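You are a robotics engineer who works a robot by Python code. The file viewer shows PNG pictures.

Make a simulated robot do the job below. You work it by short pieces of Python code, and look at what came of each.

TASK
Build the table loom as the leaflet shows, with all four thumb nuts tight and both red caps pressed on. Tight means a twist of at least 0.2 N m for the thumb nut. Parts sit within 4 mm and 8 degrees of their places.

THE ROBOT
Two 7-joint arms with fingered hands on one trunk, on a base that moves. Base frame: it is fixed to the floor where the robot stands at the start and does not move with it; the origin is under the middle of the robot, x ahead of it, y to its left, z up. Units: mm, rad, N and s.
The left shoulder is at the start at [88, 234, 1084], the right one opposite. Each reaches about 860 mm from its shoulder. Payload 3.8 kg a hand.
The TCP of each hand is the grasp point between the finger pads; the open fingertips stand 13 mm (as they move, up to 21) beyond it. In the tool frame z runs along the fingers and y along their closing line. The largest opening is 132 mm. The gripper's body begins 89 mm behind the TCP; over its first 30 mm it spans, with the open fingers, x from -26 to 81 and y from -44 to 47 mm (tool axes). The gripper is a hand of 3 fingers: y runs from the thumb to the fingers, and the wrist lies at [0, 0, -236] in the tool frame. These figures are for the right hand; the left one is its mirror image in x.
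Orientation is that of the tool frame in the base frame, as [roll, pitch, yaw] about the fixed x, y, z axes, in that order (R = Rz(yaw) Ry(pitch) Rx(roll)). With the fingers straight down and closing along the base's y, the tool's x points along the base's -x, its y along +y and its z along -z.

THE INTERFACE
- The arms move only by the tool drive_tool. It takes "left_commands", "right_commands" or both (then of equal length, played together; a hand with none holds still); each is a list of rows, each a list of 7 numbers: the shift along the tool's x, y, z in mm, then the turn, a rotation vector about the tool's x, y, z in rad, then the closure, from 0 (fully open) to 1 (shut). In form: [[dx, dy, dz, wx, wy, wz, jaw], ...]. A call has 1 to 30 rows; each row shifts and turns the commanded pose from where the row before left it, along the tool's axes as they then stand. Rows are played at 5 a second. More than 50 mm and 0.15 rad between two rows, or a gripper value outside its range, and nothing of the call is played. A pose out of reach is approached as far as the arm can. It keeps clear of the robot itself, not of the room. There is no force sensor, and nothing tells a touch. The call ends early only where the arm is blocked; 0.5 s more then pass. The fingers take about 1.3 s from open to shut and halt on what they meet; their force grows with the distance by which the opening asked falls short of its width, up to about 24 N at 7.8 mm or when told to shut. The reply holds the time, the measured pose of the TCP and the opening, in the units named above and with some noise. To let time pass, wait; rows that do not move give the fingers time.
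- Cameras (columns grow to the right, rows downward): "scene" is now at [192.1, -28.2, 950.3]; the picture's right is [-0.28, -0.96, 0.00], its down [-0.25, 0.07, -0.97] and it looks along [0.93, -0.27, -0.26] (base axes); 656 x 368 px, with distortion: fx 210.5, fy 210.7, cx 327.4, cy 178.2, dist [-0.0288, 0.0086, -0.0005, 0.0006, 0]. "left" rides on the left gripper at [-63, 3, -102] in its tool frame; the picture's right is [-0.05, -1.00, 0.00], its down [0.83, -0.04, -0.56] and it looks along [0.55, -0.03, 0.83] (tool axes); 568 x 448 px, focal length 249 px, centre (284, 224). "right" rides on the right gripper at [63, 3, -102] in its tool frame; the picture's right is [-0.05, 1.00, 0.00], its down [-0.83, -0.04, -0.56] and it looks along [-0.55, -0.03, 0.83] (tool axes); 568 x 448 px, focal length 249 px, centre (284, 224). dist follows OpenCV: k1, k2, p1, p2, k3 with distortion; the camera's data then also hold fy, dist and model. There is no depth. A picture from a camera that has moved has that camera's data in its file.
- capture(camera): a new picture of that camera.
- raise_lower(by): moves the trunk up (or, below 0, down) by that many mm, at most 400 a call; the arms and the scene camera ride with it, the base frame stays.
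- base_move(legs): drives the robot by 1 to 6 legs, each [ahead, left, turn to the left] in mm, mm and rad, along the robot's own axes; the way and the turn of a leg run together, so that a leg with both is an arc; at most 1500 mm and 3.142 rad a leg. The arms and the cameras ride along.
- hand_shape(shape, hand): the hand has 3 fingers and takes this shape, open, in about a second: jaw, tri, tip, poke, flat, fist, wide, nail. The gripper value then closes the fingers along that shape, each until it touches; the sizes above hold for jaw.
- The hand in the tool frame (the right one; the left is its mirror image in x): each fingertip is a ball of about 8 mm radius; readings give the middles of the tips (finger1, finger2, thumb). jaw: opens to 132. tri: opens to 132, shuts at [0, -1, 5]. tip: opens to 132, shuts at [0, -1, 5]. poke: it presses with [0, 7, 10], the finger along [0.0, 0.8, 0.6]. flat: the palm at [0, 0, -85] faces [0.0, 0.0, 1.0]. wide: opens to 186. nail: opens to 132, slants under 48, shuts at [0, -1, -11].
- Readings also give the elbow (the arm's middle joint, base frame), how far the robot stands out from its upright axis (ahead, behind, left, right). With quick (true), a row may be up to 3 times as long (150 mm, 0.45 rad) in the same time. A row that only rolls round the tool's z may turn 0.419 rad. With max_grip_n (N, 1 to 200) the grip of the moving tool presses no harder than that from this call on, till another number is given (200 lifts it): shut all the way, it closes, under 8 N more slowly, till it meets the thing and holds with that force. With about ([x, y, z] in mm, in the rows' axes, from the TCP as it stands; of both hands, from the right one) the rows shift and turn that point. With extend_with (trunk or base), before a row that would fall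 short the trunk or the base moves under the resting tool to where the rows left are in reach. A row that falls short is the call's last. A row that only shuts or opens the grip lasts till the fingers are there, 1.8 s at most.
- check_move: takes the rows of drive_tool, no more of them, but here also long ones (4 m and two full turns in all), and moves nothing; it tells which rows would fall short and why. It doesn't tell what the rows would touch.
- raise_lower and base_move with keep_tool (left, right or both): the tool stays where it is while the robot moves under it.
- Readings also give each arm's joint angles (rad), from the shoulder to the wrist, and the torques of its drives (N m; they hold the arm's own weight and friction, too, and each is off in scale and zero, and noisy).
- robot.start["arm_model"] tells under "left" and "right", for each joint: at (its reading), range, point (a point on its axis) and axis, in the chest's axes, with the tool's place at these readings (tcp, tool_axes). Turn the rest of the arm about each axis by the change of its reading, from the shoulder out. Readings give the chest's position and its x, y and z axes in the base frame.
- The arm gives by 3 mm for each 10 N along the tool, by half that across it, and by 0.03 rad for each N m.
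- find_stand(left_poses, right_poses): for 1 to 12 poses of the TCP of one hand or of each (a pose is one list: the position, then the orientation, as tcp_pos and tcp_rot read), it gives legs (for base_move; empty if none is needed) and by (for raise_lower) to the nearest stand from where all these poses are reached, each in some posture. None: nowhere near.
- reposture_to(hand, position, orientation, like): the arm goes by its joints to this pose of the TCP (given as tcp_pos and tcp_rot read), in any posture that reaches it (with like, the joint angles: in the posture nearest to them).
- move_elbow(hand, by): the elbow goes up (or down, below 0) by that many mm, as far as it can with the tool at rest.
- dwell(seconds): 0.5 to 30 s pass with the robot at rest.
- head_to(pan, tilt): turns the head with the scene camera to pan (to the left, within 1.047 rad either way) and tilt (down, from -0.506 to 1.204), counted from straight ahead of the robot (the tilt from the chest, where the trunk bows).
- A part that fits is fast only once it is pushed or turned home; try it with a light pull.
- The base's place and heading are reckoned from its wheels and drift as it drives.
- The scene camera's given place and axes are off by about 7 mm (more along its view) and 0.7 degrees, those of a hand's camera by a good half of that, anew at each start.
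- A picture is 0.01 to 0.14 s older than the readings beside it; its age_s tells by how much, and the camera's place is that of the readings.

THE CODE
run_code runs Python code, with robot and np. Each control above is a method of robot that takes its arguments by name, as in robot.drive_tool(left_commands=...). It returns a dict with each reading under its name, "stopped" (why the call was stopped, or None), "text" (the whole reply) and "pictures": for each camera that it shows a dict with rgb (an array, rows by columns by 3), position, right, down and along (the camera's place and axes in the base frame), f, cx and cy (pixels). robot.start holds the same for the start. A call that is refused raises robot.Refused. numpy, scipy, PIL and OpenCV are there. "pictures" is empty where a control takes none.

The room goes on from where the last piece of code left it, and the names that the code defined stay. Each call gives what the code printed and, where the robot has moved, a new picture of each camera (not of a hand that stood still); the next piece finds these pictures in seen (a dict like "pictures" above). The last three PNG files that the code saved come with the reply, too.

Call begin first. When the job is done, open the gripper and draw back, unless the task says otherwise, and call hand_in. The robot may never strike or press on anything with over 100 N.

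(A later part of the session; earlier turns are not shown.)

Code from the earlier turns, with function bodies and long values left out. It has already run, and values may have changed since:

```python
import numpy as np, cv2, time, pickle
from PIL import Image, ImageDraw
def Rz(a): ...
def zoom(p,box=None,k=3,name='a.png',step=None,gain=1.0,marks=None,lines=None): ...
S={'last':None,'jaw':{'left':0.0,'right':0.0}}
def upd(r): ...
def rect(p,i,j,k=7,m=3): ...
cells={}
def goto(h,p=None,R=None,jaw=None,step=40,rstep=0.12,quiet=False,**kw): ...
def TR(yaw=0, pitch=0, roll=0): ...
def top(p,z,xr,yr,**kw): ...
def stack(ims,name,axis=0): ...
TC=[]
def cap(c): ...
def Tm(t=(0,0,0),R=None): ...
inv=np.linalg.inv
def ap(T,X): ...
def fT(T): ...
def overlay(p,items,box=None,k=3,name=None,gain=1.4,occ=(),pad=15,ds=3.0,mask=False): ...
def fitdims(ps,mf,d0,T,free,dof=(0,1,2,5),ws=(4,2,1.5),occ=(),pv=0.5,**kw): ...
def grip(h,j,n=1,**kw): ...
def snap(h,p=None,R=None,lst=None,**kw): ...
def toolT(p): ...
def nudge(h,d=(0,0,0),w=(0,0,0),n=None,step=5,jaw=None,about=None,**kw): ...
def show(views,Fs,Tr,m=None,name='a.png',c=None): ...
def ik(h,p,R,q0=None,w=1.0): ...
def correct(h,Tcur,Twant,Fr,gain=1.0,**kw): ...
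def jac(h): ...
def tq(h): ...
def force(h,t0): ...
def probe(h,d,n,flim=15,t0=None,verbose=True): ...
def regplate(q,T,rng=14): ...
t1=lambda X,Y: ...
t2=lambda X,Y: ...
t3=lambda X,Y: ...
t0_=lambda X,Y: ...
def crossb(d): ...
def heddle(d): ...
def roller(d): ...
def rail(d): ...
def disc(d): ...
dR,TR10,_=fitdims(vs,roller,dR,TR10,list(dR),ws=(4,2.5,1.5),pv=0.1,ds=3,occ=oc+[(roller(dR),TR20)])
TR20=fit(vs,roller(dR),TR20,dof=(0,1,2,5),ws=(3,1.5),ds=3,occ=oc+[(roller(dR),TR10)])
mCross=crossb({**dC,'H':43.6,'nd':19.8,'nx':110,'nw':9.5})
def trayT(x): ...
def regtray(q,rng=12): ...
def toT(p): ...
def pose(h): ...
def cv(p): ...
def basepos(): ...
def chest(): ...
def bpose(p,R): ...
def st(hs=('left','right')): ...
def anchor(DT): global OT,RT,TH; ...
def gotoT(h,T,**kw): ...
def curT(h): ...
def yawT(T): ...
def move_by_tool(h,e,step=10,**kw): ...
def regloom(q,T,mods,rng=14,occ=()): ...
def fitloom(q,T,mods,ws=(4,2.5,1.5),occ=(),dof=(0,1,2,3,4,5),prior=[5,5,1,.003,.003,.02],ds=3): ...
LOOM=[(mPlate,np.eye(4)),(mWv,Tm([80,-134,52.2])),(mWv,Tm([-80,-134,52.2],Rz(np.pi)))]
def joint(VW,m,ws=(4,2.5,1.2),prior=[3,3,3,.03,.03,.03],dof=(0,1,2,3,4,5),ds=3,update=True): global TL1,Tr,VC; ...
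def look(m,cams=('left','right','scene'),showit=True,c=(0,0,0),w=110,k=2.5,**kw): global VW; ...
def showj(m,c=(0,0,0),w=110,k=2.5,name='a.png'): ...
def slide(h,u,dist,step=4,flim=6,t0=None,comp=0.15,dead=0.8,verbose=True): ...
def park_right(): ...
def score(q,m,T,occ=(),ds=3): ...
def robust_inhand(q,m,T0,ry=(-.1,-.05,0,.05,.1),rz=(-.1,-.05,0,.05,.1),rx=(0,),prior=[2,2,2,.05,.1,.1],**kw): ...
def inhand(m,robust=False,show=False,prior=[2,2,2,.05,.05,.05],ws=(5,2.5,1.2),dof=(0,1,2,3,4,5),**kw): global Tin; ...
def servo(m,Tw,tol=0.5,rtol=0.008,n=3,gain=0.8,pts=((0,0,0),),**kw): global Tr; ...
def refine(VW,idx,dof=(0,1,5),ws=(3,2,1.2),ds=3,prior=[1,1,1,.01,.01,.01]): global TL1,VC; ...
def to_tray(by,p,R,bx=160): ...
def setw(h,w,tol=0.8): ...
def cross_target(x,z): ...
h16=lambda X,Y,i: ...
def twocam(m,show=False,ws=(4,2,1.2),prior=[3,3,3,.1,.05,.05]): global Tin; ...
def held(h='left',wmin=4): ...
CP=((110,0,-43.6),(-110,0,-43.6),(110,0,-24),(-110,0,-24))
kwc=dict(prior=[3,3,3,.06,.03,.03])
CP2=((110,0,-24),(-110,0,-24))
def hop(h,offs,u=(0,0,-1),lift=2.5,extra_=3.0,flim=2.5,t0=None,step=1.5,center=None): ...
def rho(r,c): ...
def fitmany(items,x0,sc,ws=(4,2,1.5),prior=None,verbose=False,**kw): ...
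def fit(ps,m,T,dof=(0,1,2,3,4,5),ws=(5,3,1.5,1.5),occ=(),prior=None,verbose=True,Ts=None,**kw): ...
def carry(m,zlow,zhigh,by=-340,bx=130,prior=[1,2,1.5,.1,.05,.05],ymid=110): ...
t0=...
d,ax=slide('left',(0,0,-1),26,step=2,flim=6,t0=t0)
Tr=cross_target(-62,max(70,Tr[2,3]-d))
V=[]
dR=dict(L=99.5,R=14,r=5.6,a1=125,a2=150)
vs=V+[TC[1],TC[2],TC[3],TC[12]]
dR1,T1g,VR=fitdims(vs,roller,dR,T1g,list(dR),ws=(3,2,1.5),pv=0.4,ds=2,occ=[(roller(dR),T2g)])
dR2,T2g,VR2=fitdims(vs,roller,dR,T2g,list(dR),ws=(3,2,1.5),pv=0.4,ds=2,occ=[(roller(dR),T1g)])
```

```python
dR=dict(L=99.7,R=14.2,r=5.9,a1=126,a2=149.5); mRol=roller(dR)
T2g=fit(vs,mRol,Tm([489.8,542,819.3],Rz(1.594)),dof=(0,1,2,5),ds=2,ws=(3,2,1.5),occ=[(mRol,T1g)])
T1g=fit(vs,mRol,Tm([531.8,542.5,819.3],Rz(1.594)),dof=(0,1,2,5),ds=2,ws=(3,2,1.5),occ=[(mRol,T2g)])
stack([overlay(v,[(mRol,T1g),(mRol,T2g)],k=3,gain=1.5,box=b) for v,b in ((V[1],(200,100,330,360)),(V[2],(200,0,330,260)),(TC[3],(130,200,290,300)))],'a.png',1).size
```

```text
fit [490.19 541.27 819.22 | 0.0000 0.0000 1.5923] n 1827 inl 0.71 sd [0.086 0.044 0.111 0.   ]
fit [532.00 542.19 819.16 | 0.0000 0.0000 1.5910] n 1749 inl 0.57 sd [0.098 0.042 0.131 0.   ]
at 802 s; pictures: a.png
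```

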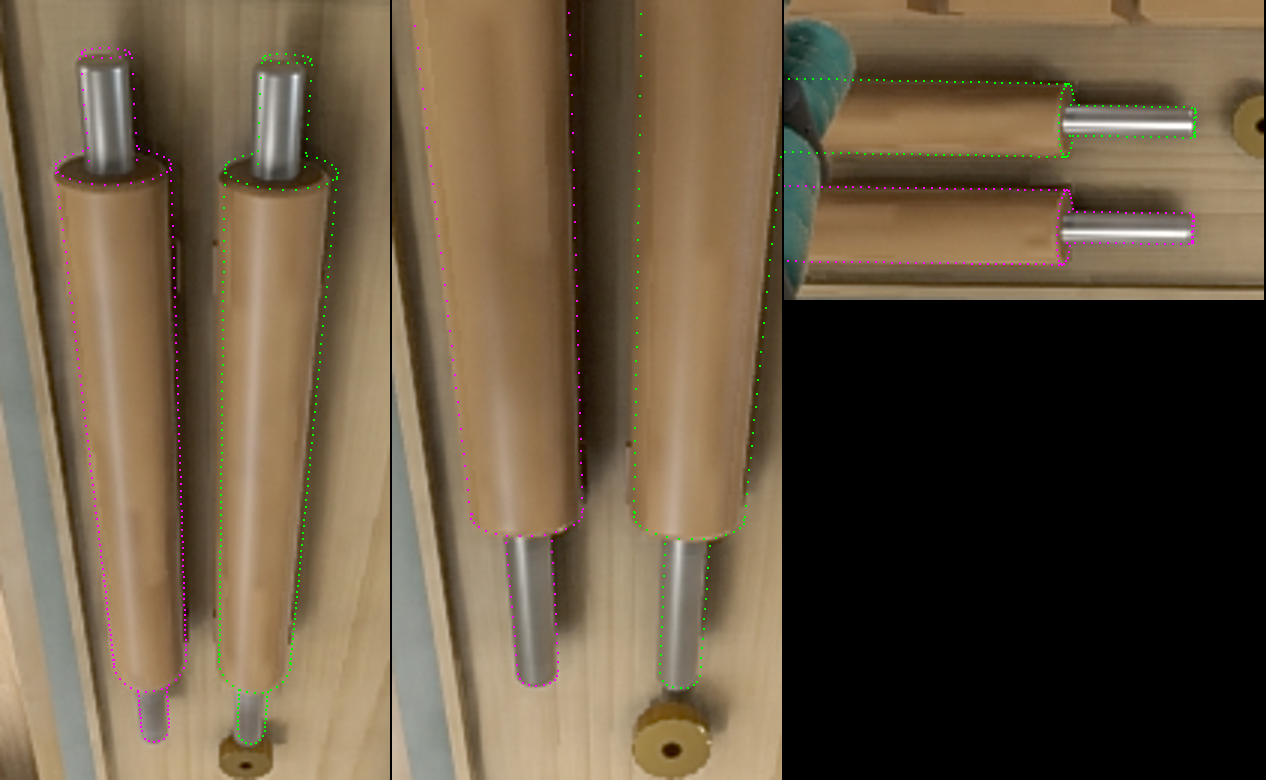

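```python
import inspect,types
fs={k:v for k,v in globals().items() if isinstance(v,types.FunctionType)}
out=[]
for k,v in fs.items():
    try: out.append(k+str(inspect.signature(v)))
    except Exception: out.append(k)
print('; '.join(o[:140] for o in out))
```

```text
rpy2R(r); R2rpy(R); Rz(a); Rx(a); Ry(a); unit(v); camR(p); ray(p, u, v); onz(p, u, v, z); proj(p, X); tri(obs); zoom(p, box=None, k=3, name='a.png', step=None, gain=1.0, marks=None, lines=None); upd(r); pose(h); st(hs=('left', 'right')); rows_between(p0, R0, p1, R1, jaw, step=40, rstep=0.12, n=None); play(h, rows, **kw); goto(h, p=None, R=None, jaw=None, step=40, rstep=0.12, quiet=False, **kw); chk(h, p, R); cap(c); cv(p); bpose(p, R); repost(h, p, R, like=None); onplane(p, u, v, c, n); cellc(i, j); rect(p, i, j, k=7, m=3); lookR(pitch); shoot(i, j, pitch=0.45, dz=40); extra(r); TR(yaw=0, pitch=0, roll=0); snap(h, p=None, R=None, lst=None, **kw); least_squares(fun, x0, jac='2-point', bounds=(-inf, inf), method='trf', ftol=1e-08, xtol=1e-08, gtol=1e-08, x_scale=None, loss='linear', f_s; blob(p, uv, rad_px, search=4, bright=False); nominal(p); applycal(p, c=None); g(a); collect(views, F, rad=3.3, search=5, cal=None); ba(views, obs, F, c0=None, nc=6, perview=0, verbose=True); fuse(p); planeimg(p, o, eu, ev, ur, vr, k=4, gain=1.3, step=10, name=None, lab=None, marks=None, lines=None); top(p, z, xr, yr, **kw); front(p, x, yr, zr, **kw); side(p, y, xr, zr, **kw); stack(ims, name, axis=0); zc(i, X, Y); h(i, X, Y); fk(h, q, full=False); chest(); basepos(); base_to(x, y, th=0, **kw); rowsl(h, rows, **kw); Tm(t=(0, 0, 0), R=None); ap(T, X); dT(x); T6(T); fT(T); perp(a); samples(m, cam, ds=2.0, ns=None); blocked(m, cam, P, eps=0.35); handmask(p); visible(p, m, T, P, occ=(), mask=True); measure(p, m, T, w=3, occ=(),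 ds=2.0, thr=3.0, mask=True, skip=()); fit(ps, m, T, dof=(0, 1, 2, 3, 4, 5), ws=(5, 3, 1.5, 1.5), occ=(), prior=None, verbose=True, Ts=None, **kw); overlay(p, items, box=None, k=3, name=None, gain=1.4, occ=(), pad=15, ds=3.0, mask=False); movecam(p, d); fitdims(ps, mf, d0, T, free, dof=(0, 1, 2, 5), ws=(4, 2, 1.5), occ=(), pv=0.5, **kw); plate(d); grip(h, j, n=1, **kw); shape(h, s); intool(p); pawl(d); toolT(p); nudge(h, d=(0, 0, 0), w=(0, 0, 0), n=None, step=5, jaw=None, about=None, **kw); pnp(obs, T, dof=(0, 1, 2, 3, 4, 5), prior=None); z4(X, Y); sideb(d); fitmany(items, x0, sc, ws=(4, 2, 1.5), prior=None, verbose=False, **kw); fromholes(A, B); rr(x); items(x); yawof(R); turn_to(h, p, yaw_from, yaw_to, pitch=0, roll=0, **kw); place_pose(Tobj, Tin_); track(views, TLg, Tg, ws=(5, 3, 2, 1.2), dofs=(0, 1, 2, 3, 4, 5)); show(views, Fs, Tr, m=None, name='a.png', c=None); inhand(m, robust=False, show=False, prior=[2, 2, 2, 0.05, 0.05, 0.05], ws=(5, 2.5, 1.2), dof=(0, 1, 2, 3, 4, 5), **kw); ik(h, p, R, q0=None, w=1.0); correct(h, Tcur, Twant, Fr, gain=1.0, **kw); look(m, cams=('left', 'right', 'scene'), showit=True, c=(0, 0, 0), w=110, k=2.5, **kw); jac(h); tq(h); force(h, t0); probe(h, d, n, flim=15, t0=None, verbose=True); regtray(q, rng=12); regplate(q, T, rng=14); t1(X, Y); t2(X, Y); t3(X, Y); t0_(X, Y); crossb(d); heddle(d); roller(d); rail(d); disc(d); trayT(x); toT(p); anchor(DT); gotoT(h, T, **kw); curT(h); yawT(T); move_by_tool(h, e, step=10, **kw); regloom(q, T, mods, rng=14, occ=()); fitloom(q, T, mods, ws=(4, 2.5, 1.5), occ=(), dof=(0, 1, 2, 3, 4, 5), prior=[5, 5, 1, 0.003, 0.003, 0.02], ds=3); joint(VW, m, ws=(4, 2.5, 1.2), prior=[3, 3, 3, 0.03, 0.03, 0.03], dof=(0, 1, 2, 3, 4, 5), ds=3, update=True); showj(m, c=(0, 0, 0), w=110, k=2.5, name='a.png'); slide(h, u,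 dist, step=4, flim=6, t0=None, comp=0.15, dead=0.8, verbose=True); park_right(); score(q, m, T, occ=(), ds=3); robust_inhand(q, m, T0, ry=(-0.1, -0.05, 0, 0.05, 0.1), rz=(-0.1, -0.05, 0, 0.05, 0.1), rx=(0,), prior=[2, 2, 2, 0.05, 0.1, 0.1], **kw); servo(m, Tw, tol=0.5, rtol=0.008, n=3, gain=0.8, pts=((0, 0, 0),), **kw); refine(VW, idx, dof=(0, 1, 5), ws=(3, 2, 1.2), ds=3, prior=[1, 1, 1, 0.01, 0.01, 0.01]); to_tray(by, p, R, bx=160); setw(h, w, tol=0.8); cross_target(x, z); h16(X, Y, i); twocam(m, show=False, ws=(4, 2, 1.2), prior=[3, 3, 3, 0.1, 0.05, 0.05]); held(h='left', wmin=4); hop(h, offs, u=(0, 0, -1), lift=2.5, extra_=3.0, flim=2.5, t0=None, step=1.5, center=None); rho(r, c); carry(m, zlow, zhigh, by=-340, bx=130, prior=[1, 2, 1.5, 0.1, 0.05, 0.05], ymid=110)
at 802 s; pictures: none, as the robot has not moved
```

```python
st()
print(dR, fT(T1g), fT(T2g), list(cells.keys()))
q=cap('left'); s=cap('scene')
overlay(q,[(mRol,T1g),(mRol,T2g)],box=(0,0,568,448),k=2,name='a.png')
zoom(s,k=2,name='b.png')
ims=[rect(cells[k],*k) for k in sorted(cells)]
print([type(i) for i in ims][:1], [getattr(i,'size',None) for i in ims])
```

```text
left [519.8 452.6 899.5] x [-0.006 -1.     0.   ] z [-0.001  0.    -1.   ] w 105.7 jaw q [1.388, 1.105, -1.354, 1.936, -1.63, 1.375, 1.108] elb [ 365.  701. 1196.]
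right [ 460.    -5.4 1090.2] x [ 0.014 -0.921 -0.388] z [-0.01   0.388 -0.921] w 132.1 jaw q [0.855, 1.332, -0.209, 2.053, 1.965, -1.742, -2.183] elb [ 275. -282. 1167.]
t 802.2 base [105.5 245.8] 0.008 trunk [-483.0, -2.0]
{'L': 99.7, 'R': 14.2, 'r': 5.9, 'a1': 126, 'a2': 149.5} [532.00 542.19 819.16 | 0.0000 0.0000 1.5910] [490.19 541.27 819.22 | 0.0000 0.0000 1.5923] [(0, 0), (0, 1), (0, 2), (0, 3), (1, 3), (1, 2), (1, 1), (1, 0), (2, 0), (2, 1), (2, 2), (2, 3)]
[<class 'numpy.ndarray'>] [1464708, 1464708, 1464708, 1464708, 1464708, 1464708, 1464708, 1464708, 1464708, 1464708, 1464708, 1464708]
at 802 s; pictures: a.png, b.png
```

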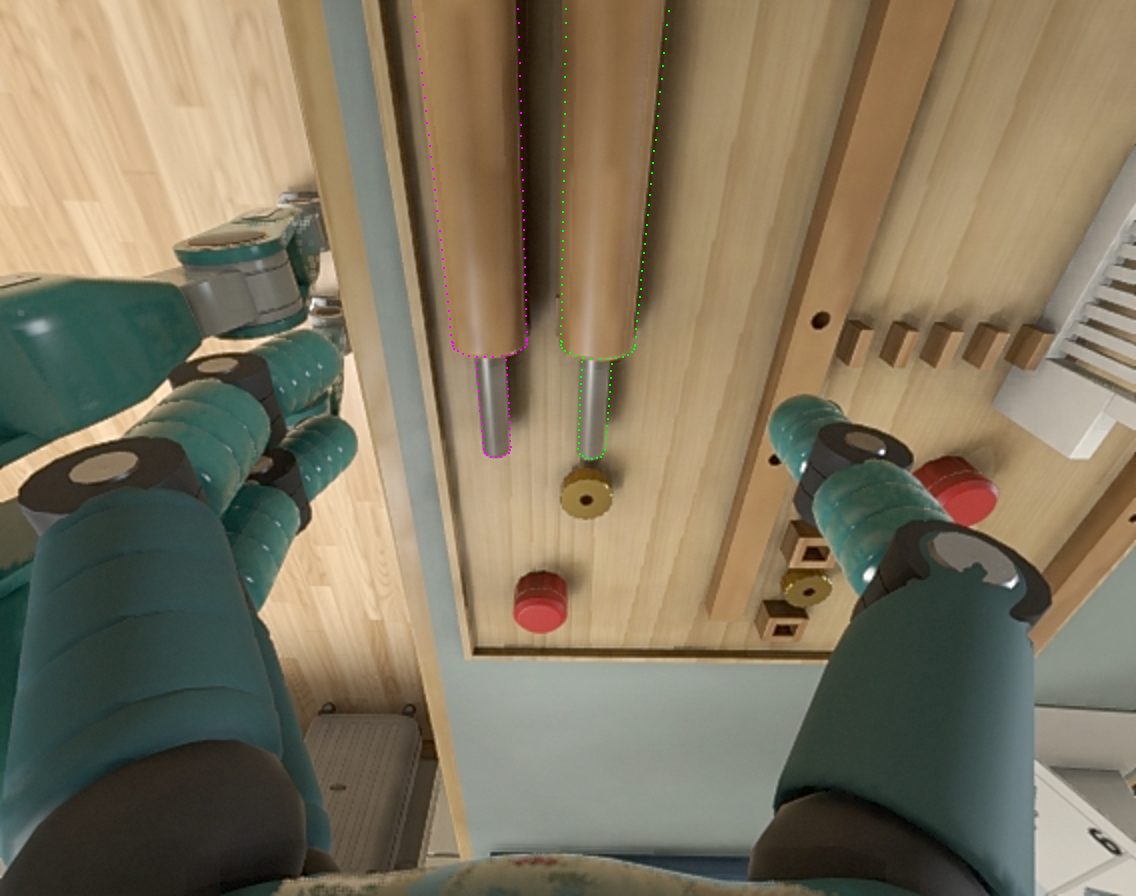

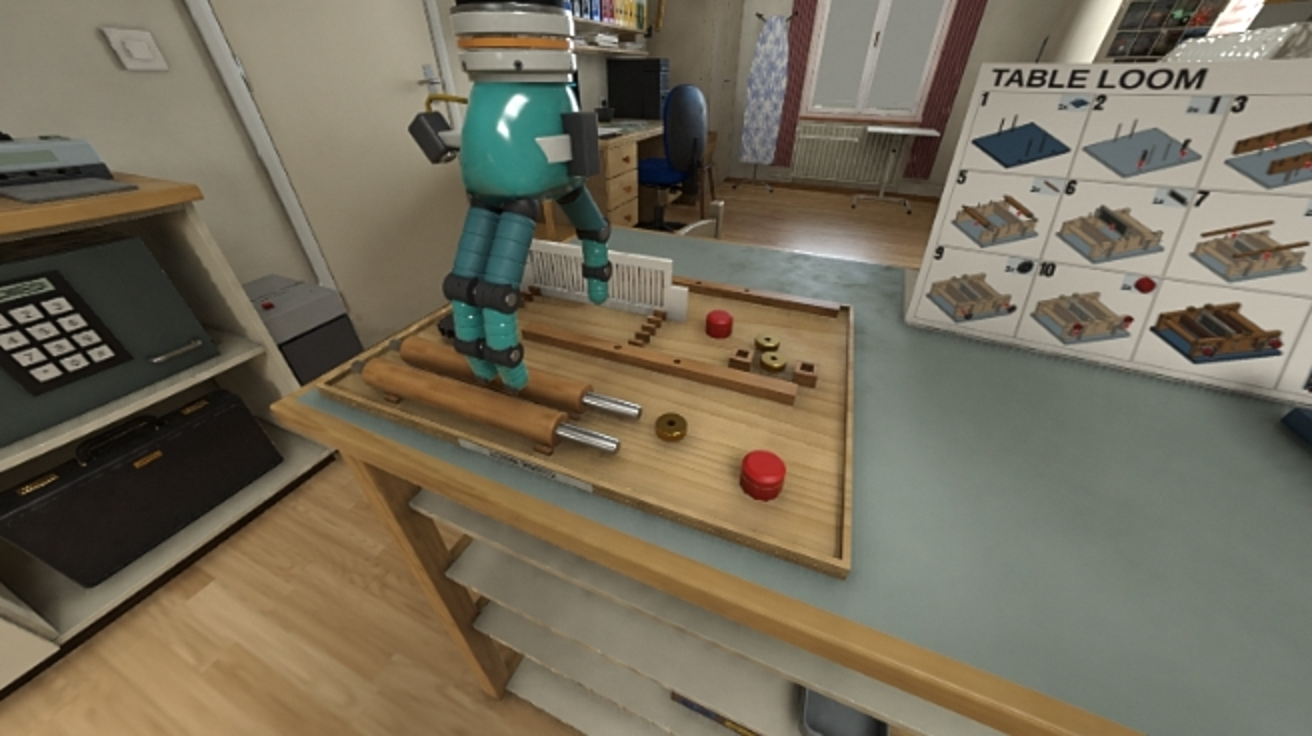

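```python
ims={k:rect(cells[k],*k) for k in sorted(cells)}
print(ims[(1,0)].shape)
def sm(a,f=1): return Image.fromarray(a).resize((int(a.shape[1]*f),int(a.shape[0]*f)),Image.BICUBIC)
stack([stack([sm(ims[(1,0)]),sm(ims[(1,1)])],None,1),stack([sm(ims[(1,2)]),sm(ims[(1,3)])],None,1)],'a.png')
stack([stack([sm(ims[(2,0)]),sm(ims[(2,1)])],None,1),stack([sm(ims[(2,2)]),sm(ims[(2,3)])],None,1)],'b.png')
```

```text
(658, 742, 3)
at 802 s; pictures: a.png, b.png
```

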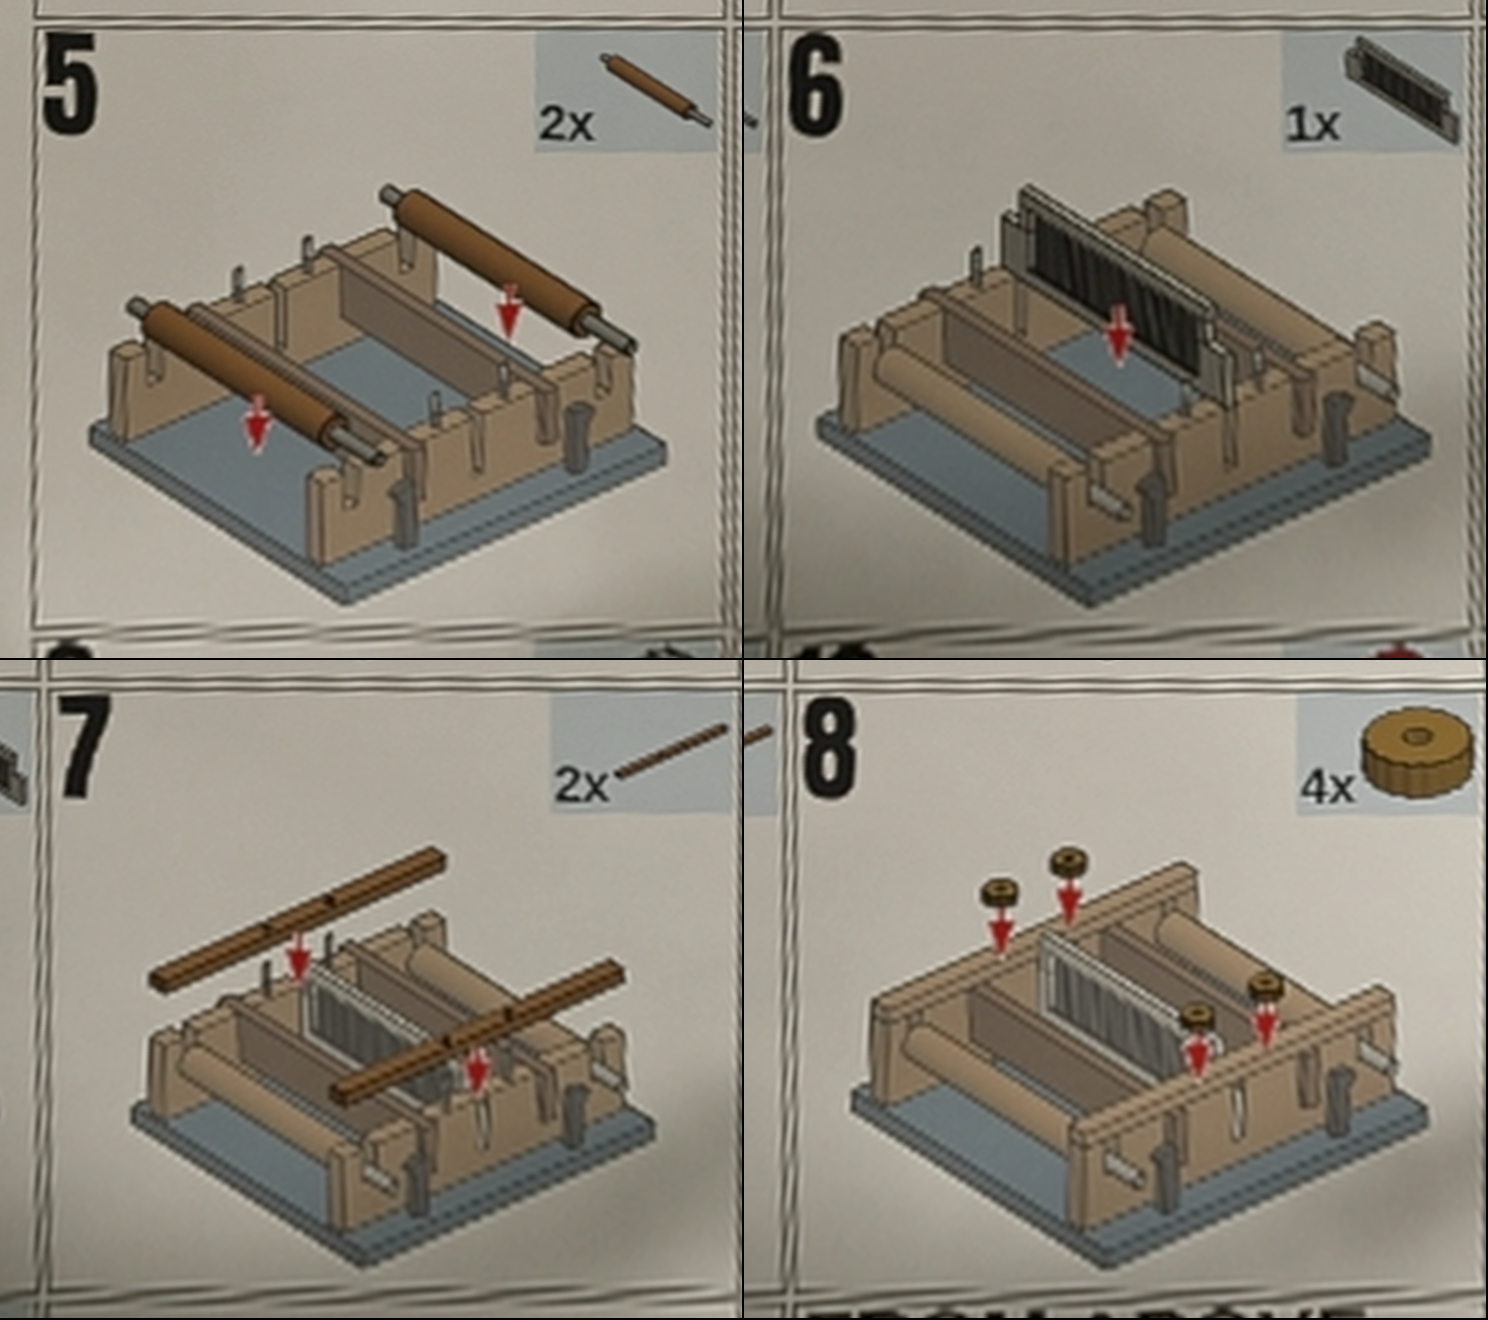

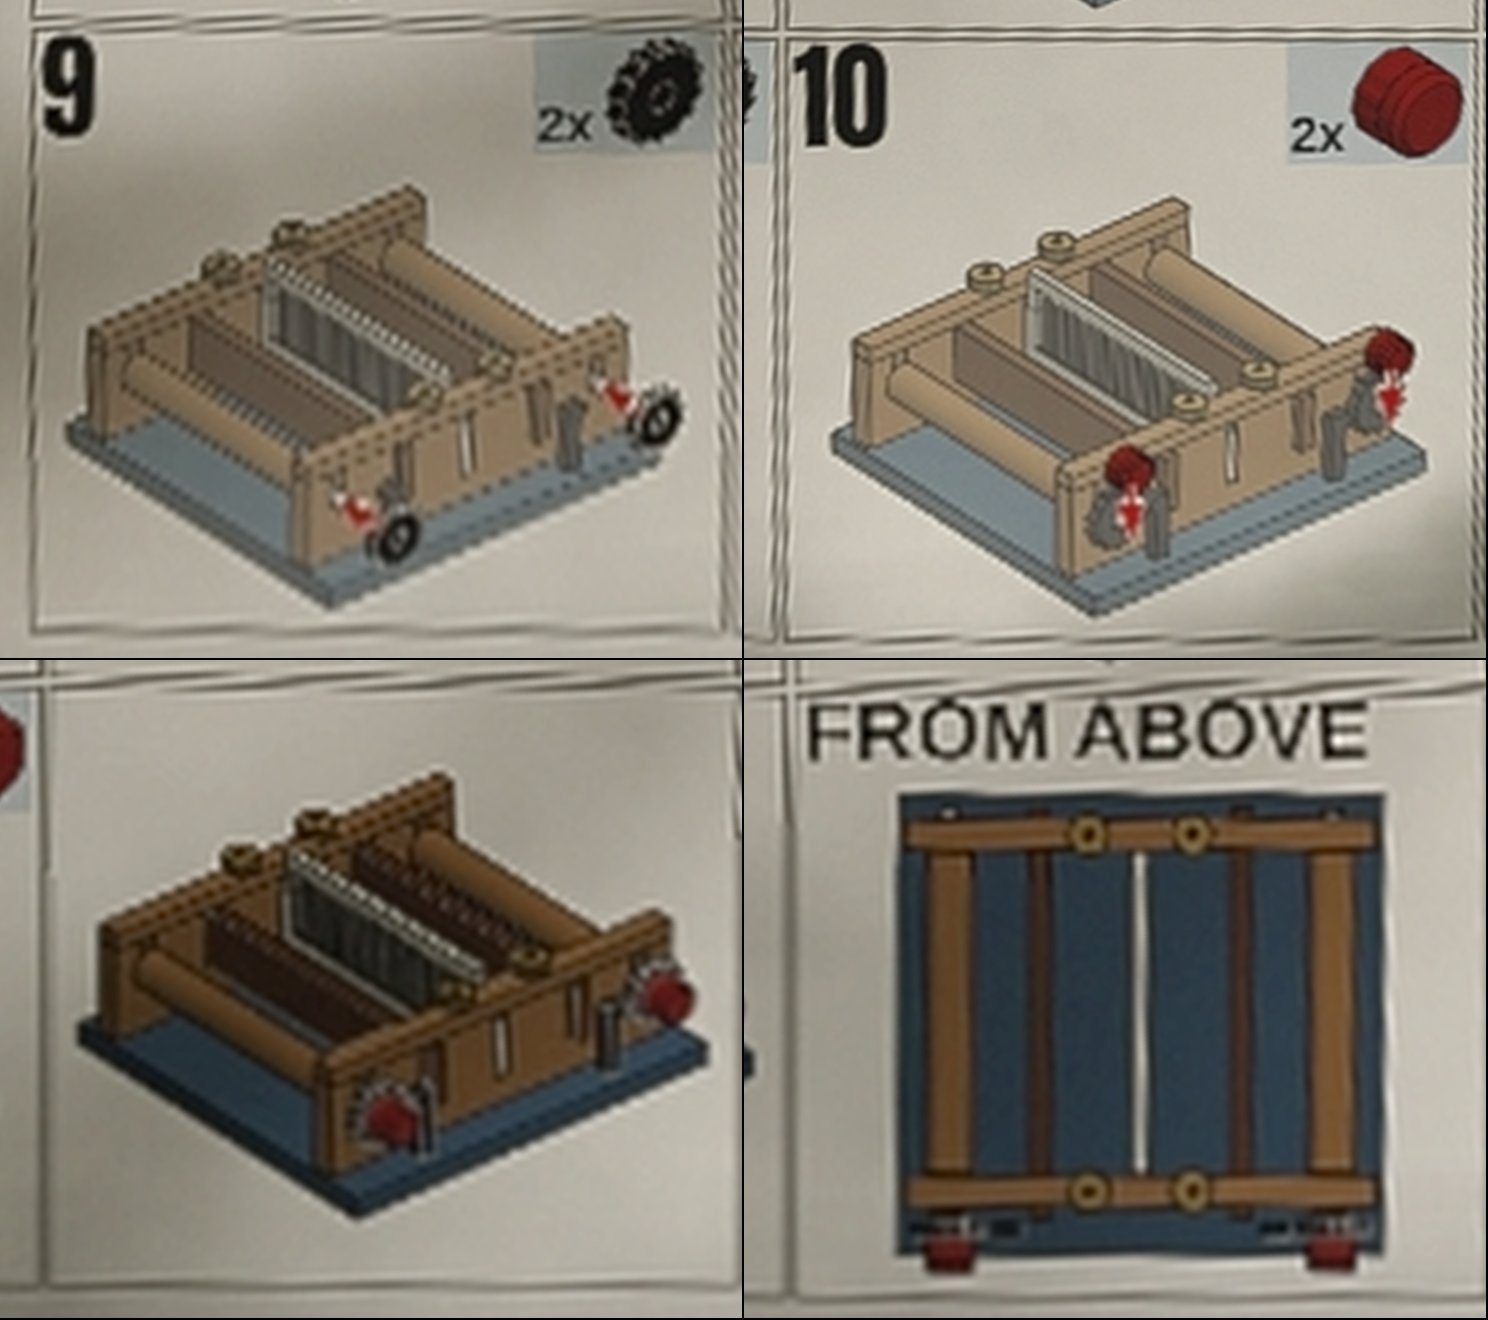

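```python
V=[]
snap('left',[520,450,900],TR(np.pi/2),V)
snap('left',[540,560,890],TR(np.pi/2),V)
snap('left',[490,640,890],TR(np.pi/2),V)
for T in (T1g,T2g):
    print([fT(fit(v,mRol,T,dof=(0,1,2,4,5),prior=[3,3,1,.01,.01,.02],verbose=False)) for v in V])
T1g=fit(V,mRol,T1g,dof=(0,1,2,4,5),prior=[3,3,1,.01,.01,.02]); T2g=fit(V,mRol,T2g,dof=(0,1,2,4,5),prior=[3,3,1,.01,.01,.02])
stack([overlay(v,[(mRol,T1g),(mRol,T2g)],box=(100,0,468,400),k=2) for v in V[1:]],'a.png',1)
top(V[2],812,(440,580),(420,700),k=4,name='b.png')
```

```text
['[531.93 541.46 818.40 | 0.0002 -0.0002 1.5930]', '[530.42 542.28 818.25 | -0.0040 0.0039 1.5919]', '[530.72 539.89 818.18 | 0.0003 -0.0003 1.5913]']
['[490.70 540.78 819.01 | 0.0019 -0.0019 1.5942]', '[489.33 541.45 818.65 | -0.0003 0.0003 1.5921]', '[489.39 538.85 817.97 | -0.0014 0.0014 1.5910]']
fit [530.47 542.08 818.85 | -0.0010 0.0010 1.5916] n 644 inl 0.81 sd [0.1   0.03  0.137 0.001 0.   ]
fit [489.37 539.98 818.71 | 0.0021 -0.0020 1.5913] n 668 inl 0.86 sd [0.098 0.04  0.14  0.002 0.001]
at 806 s; pictures: scene, left, a.png, b.png
```

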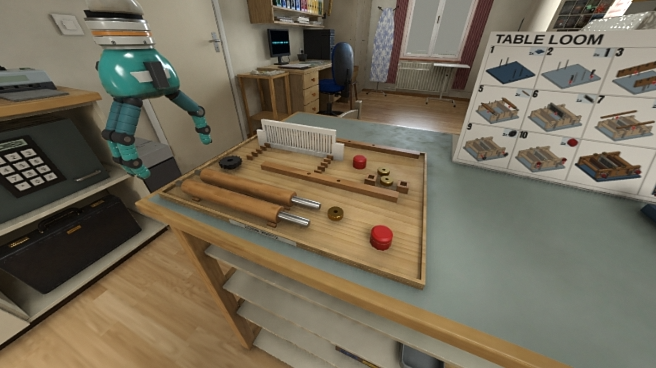

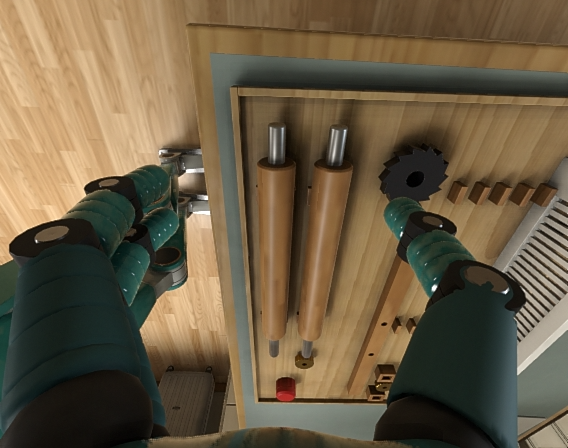

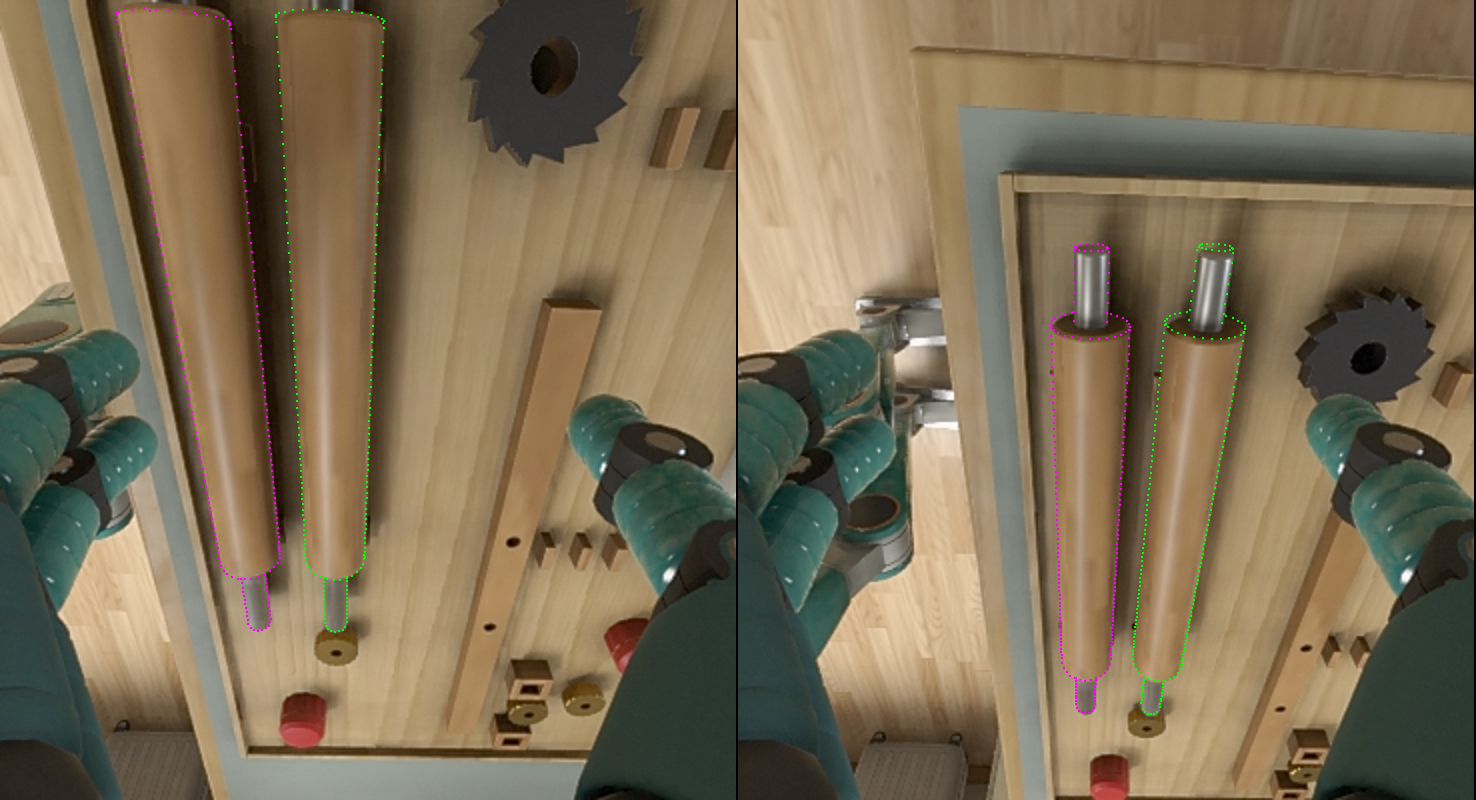

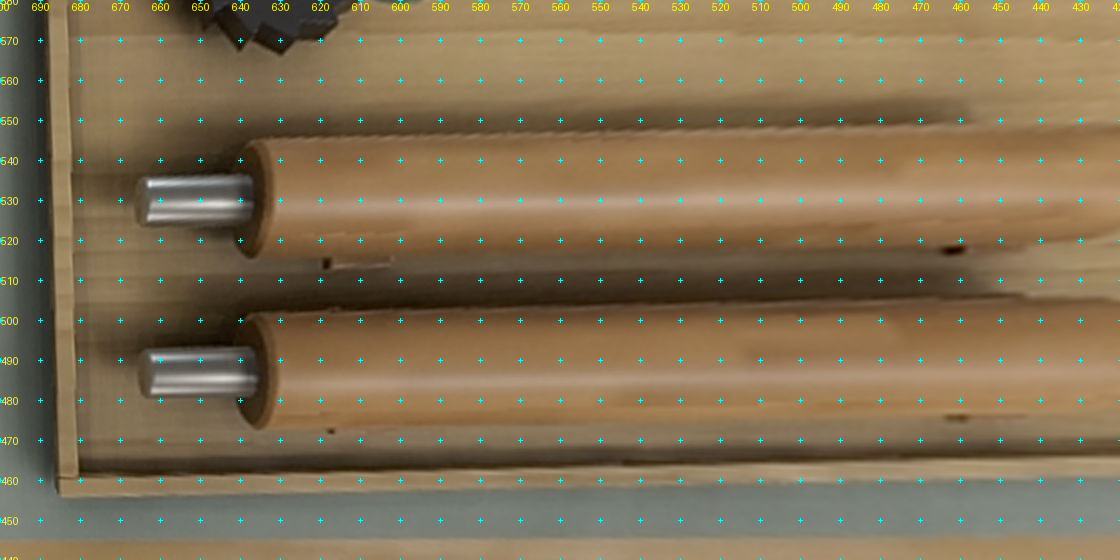

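```python
yaw=yawT(T1g); Rg=TR(yaw,-0.2)
c=ap(T1g,[-7,0,0]); c[2]=819.0; print(c)
pg=c-Rg[:,2]*4.2+np.array([1.5,0,0])
goto('left',pg+[0,0,45],Rg,quiet=True); setw('left',30)
goto('left',pg+[0,0,22],Rg,step=10)
q=snap('left'); Tq=fit(q,mRol,T1g,dof=(1,5),prior=[3,3,1,.01,.01,.02]); Tq2=fit(q,mRol,T2g,dof=(1,5),prior=[3,3,1,.01,.01,.02])
tp=ap(toolT(q),[[0,24,4.5],[0,-24,4.5]]); print(tp, q['tips'])
overlay(q,[(mRol,Tq),(mRol,Tq2)],box=(120,60,450,400),k=3,name='a.png')
```

```text
[530.616 535.081 819.   ]
setw 29.2 [[-12.0, 23.0, 5.1], [11.8, 23.0, 4.2], [-0.4, -23.9, 3.6]]
goto left [531.9 534.1 845.5] err [-1.1 -1.   0.4] [-0.005  0.006 -0.004] w 29.4
fit [530.99 542.09 818.85 | -0.0010 0.0010 1.5930] n 229 inl 0.82 sd [0.037 0.001]
fit [490.02 539.99 818.71 | 0.0021 -0.0020 1.5911] n 189 inl 0.88 sd [0.044 0.001]
[[508.151 533.975 845.64 ]
 [555.142 534.798 835.884]] [[-12.0, 23.0, 5.1], [11.8, 23.0, 4.2], [-0.4, -23.9, 3.6]]
at 812 s; pictures: scene, left, a.png
```

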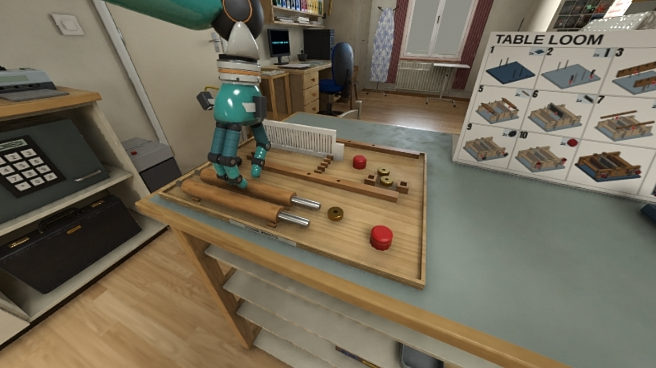

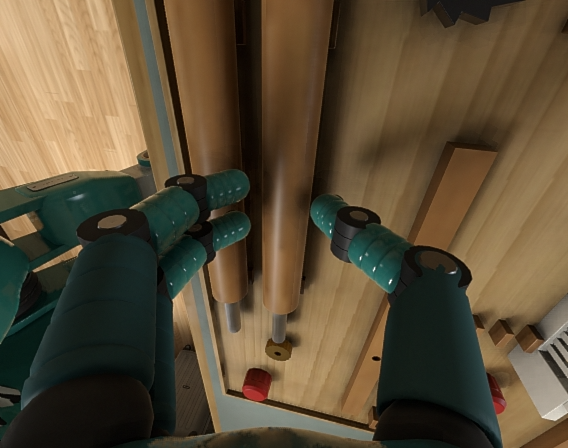

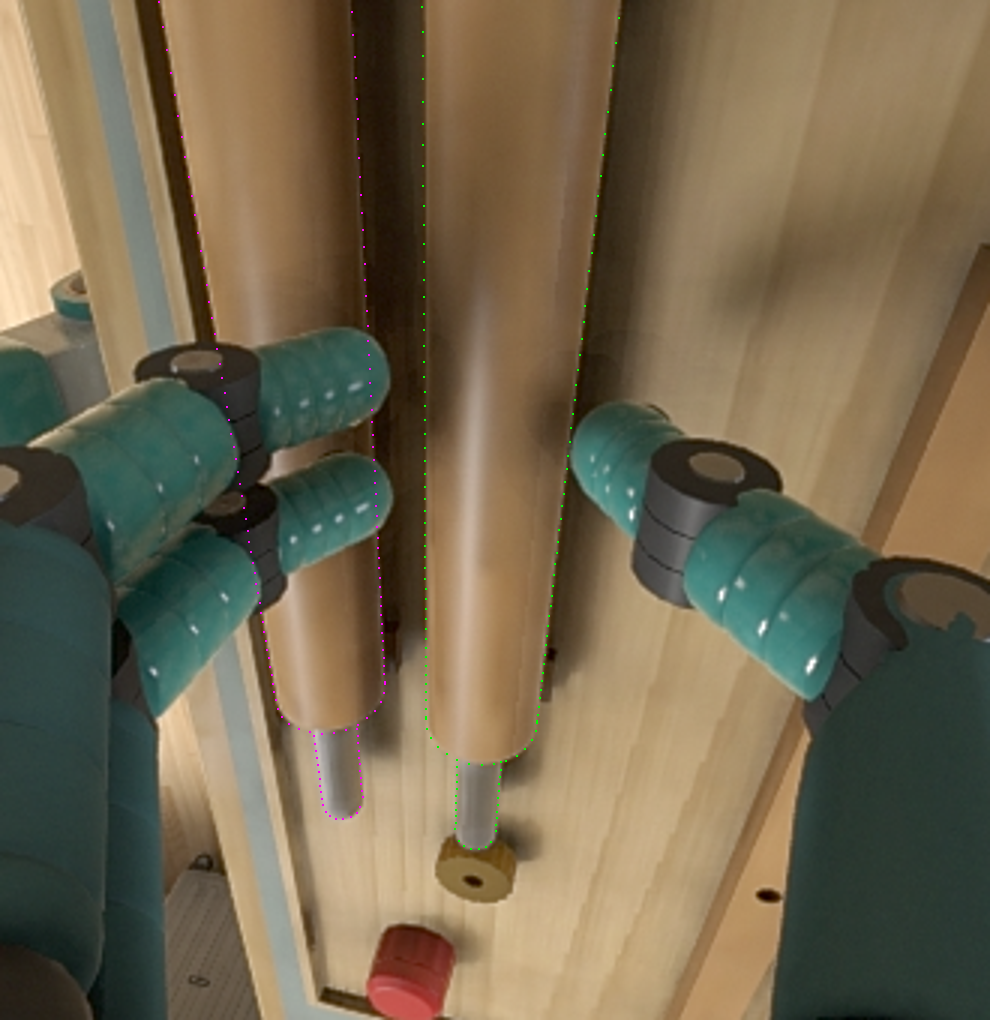

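```python
T1g=Tq; T2g=Tq2
nudge('left',(1.2,0,0),n=1); t0=tq('left')
slide('left',(0,0,-1),22,step=3,flim=7,t0=t0,comp=0.0)
q=snap('left'); print(ap(toolT(q),q['tips']))
overlay(q,[(mRol,T1g),(mRol,T2g)],box=(120,60,450,400),k=3,name='a.png')
```

```text
slide 3:1.0[-0.4, 0.2, 0.0] 6:0.1[-0.2, 0.0, 0.0] 9:-0.4[-0.4, 0.0, 0.0] 12:-0.2[-0.4, -0.0, 0.0] 15:0.8[-0.3, 0.2, 0.0] 18:2.6[1.7, 0.3, 0.0] 21:4.6[2.4, 0.5, 0.0] 22:5.5[3.3, -0.2, 0.0] moved [  0.9  -0.3 -19.3]
[[509.73  544.758 826.164]
 [510.65  521.272 825.55 ]
 [556.156 534.215 817.594]]
at 818 s; pictures: scene, left, a.png
```

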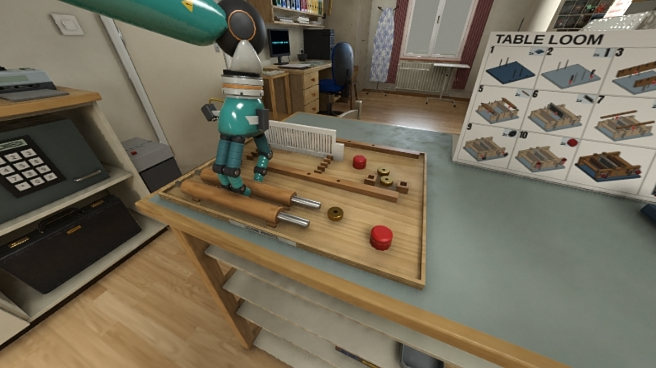

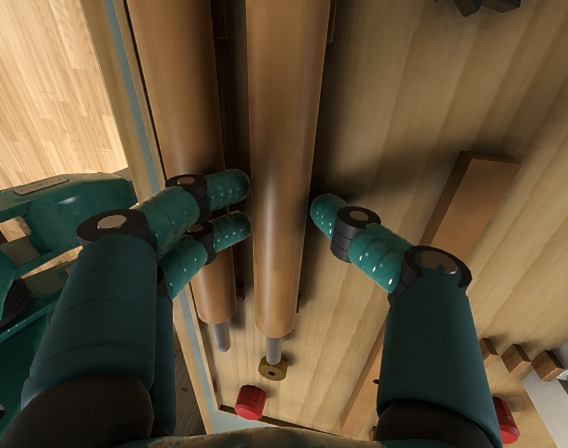

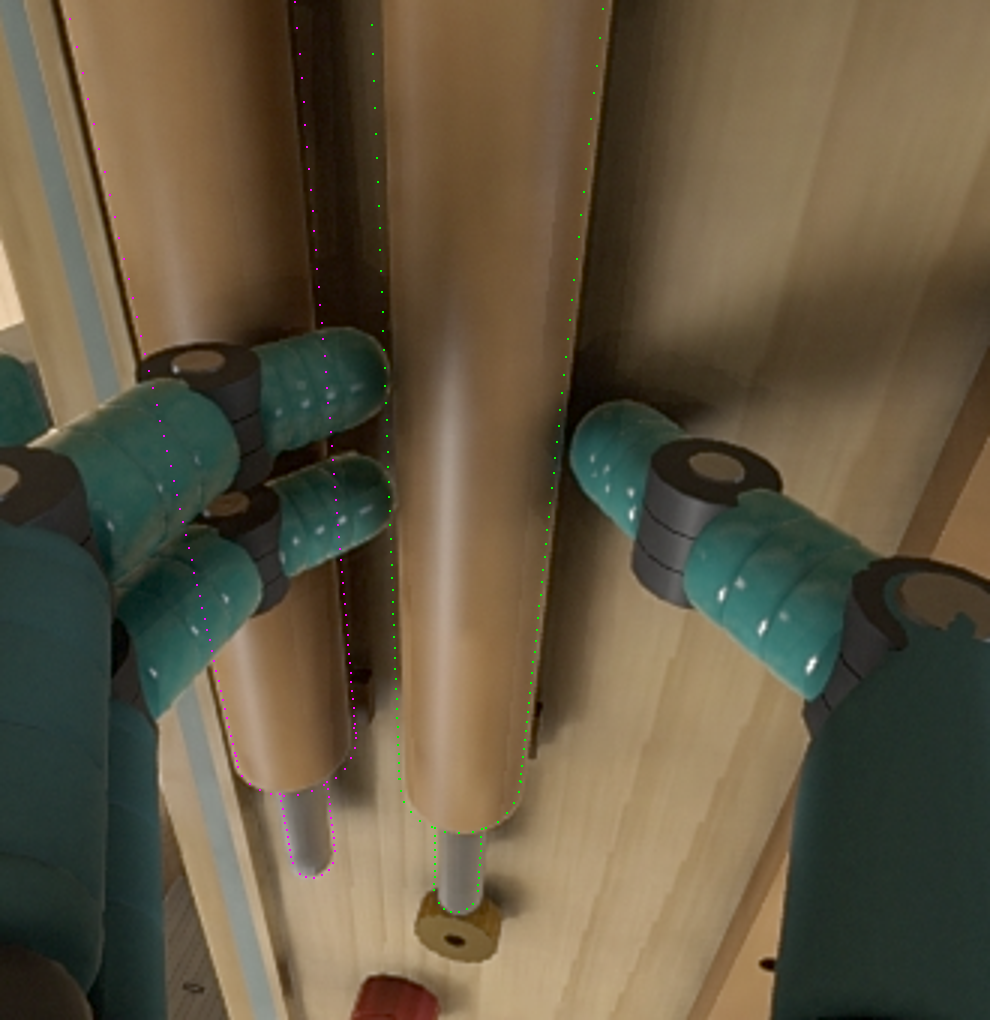

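```python
nudge('left',(1.5,0,-0.8),w=(0,0.06,0),about=[510,533,826],n=2)
print(force('left',t0).round(1)); print(ap(curT('left'),S['last']['left_fingertips']))
grip('left',1.0,n=1,max_grip_n=15); print(force('left',t0).round(1))
q=snap('left'); Tq=fit(q,mRol,T1g,dof=(1,2,4,5),prior=[3,3,1,.01,.01,.02]); Tin=inv(toolT(q))@Tq; print(fT(Tin)); print(ap(toolT(q),q['tips']))
nudge('left',(0,0,12),step=4); print(force('left',t0).round(1))
q=twocam(mRol,show=True,prior=[3,2,2,.01,.05,.05])
```

```text
[ 4.3  0.4  8.2  0.   0.  -0. ]
[[510.422 545.412 826.166]
 [510.316 522.009 825.399]
 [557.64  534.324 816.223]]
grip left 1.0 w 25.0 [[-10.9, 20.4, 5.5], [12.2, 22.1, 4.4], [0.0, -18.8, 3.3]] 
[ 0.9 -0.   5.4 -0.  -0.1  0. ]
fit [532.06 542.11 818.62 | -0.0038 0.0037 1.5939] n 212 inl 0.97 sd [0.05  0.164 0.002 0.001]
[-7.87 0.79 6.76 | -0.0123 -3.1032 -0.4102]
[[512.648 547.145 824.539]
 [512.379 521.728 826.327]
 [552.    533.529 816.822]]
[-0.  -0.1 -4.5  0.  -0.   0. ]
t 822.1 inhand [-8.30 0.14 7.36 | 0.2629 0.0324 -0.0053] [-0.2 -0.4 -0.3] 23.8 [[-11.8, 19.9, 5.8], [12.1, 19.9, 5.6], [1.0, -18.8, 3.3]]
at 822 s; pictures: scene, left, b.png
```

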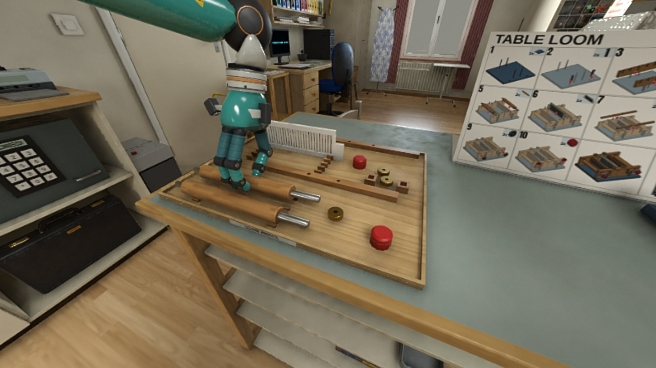

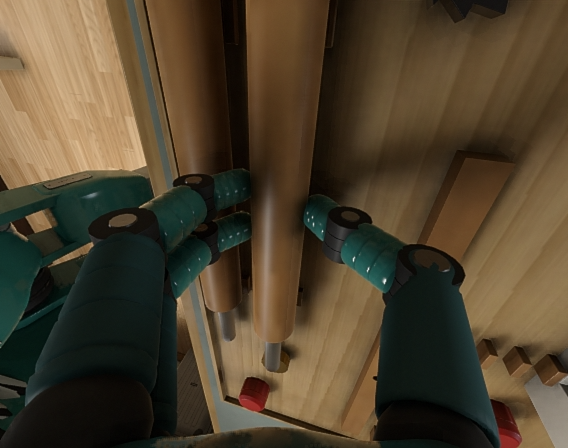

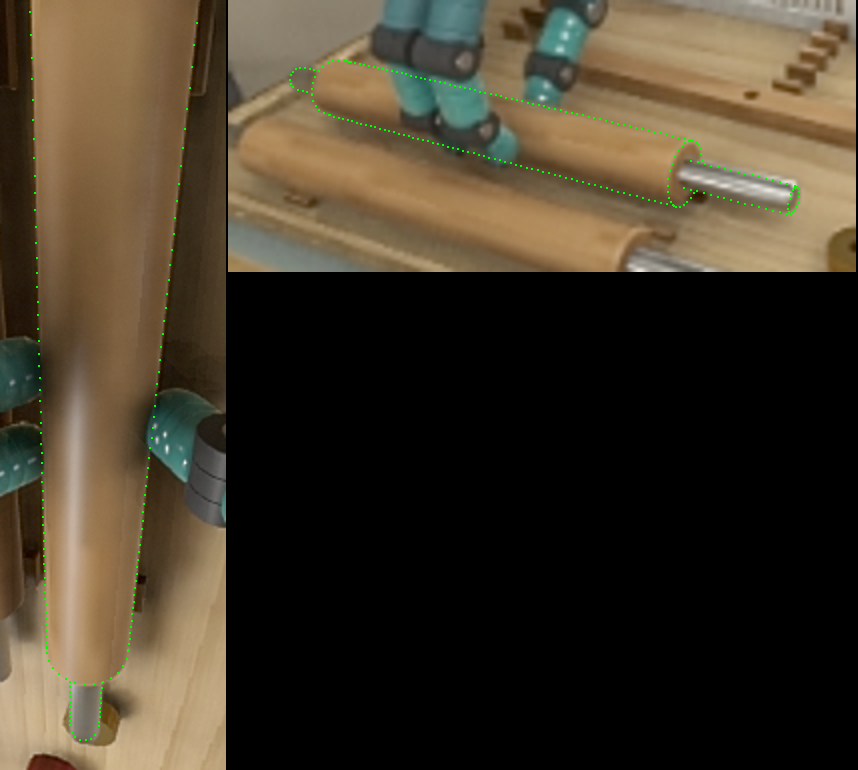

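```python
for i in range(2):
    upd(robot.dwell(seconds=1.5)); q=twocam(mRol,prior=[3,2,2,.01,.05,.05]); print(force('left',t0).round(1))
```

```text
t 824.1 inhand [-8.15 0.14 7.35 | 0.2629 0.0309 -0.0051] [-0.2 -0.5 -0.1] 23.8 [[-11.8, 19.9, 5.8], [12.1, 19.9, 5.6], [1.0, -18.8, 3.3]]
[-0.   0.2 -3.  -0.  -0.   0. ]
t 826.1 inhand [-7.90 0.18 7.28 | 0.2629 0.0178 -0.0020] [-0.  -0.6 -0.3] 23.9 [[-11.8, 19.9, 5.8], [12.1, 19.9, 5.6], [1.0, -18.8, 3.3]]
[-0.2  0.1 -3.1 -0.  -0.   0. ]
at 826 s; pictures: scene
```

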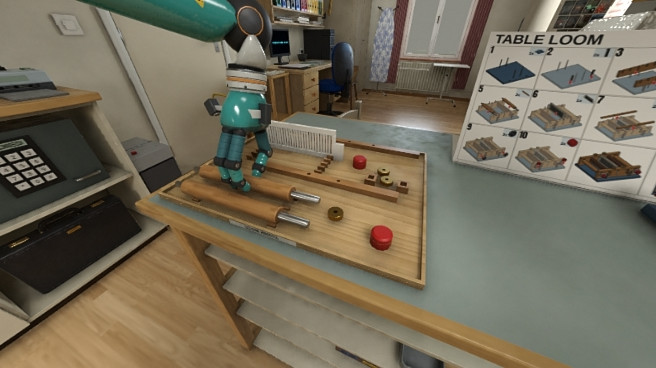

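```python
nudge('left',(0,0,19),step=5); held()
Tc=curT('left')@Tin; print(fT(Tc))
# straighten the hand about the roller's axis
nudge('left',w=(0,-0.255,0),about=Tc[:3,3]); held()
p,R=pose('left'); print(p,R[:,2])
print(ik('left',[545,85,850],R))
nudge('left',(15,-450,0),step=15); held()
q=twocam(mRol,show=True,prior=[3,2,2,.01,.05,.05]); print(fT(toolT(q)@Tin)); st('left')
```

```text
[530.63 541.69 846.75 | -0.0085 0.0125 1.5876]
[531.293 532.982 854.1  ] [-0.009 -0.001 -1.   ]
(array([ 1.61, -0.06, -1.4 ,  0.84, -1.64,  1.4 ,  1.22]), 0.0)
t 836.3 inhand [-6.56 0.04 8.35 | 0.2630 0.0304 0.0022] [-1.  -0.2 -0.7] 23.5 [[-11.8, 19.9, 5.8], [12.1, 19.9, 5.6], [1.0, -18.8, 3.3]]
[547.83 90.96 843.56 | -0.2226 -0.1747 1.5743]
left [547.9  85.2 853. ] x [ 0.015 -1.     0.001] z [-0.011 -0.001 -1.   ] w 23.5 jaw q [1.602, -0.065, -1.37, 0.822, -1.662, 1.412, 1.199] elb [ 414.  347. 1138.]
t 836.3 base [105.5 245.8] 0.008 trunk [-483.0, -2.0]
at 836 s; pictures: scene, left, b.png
```

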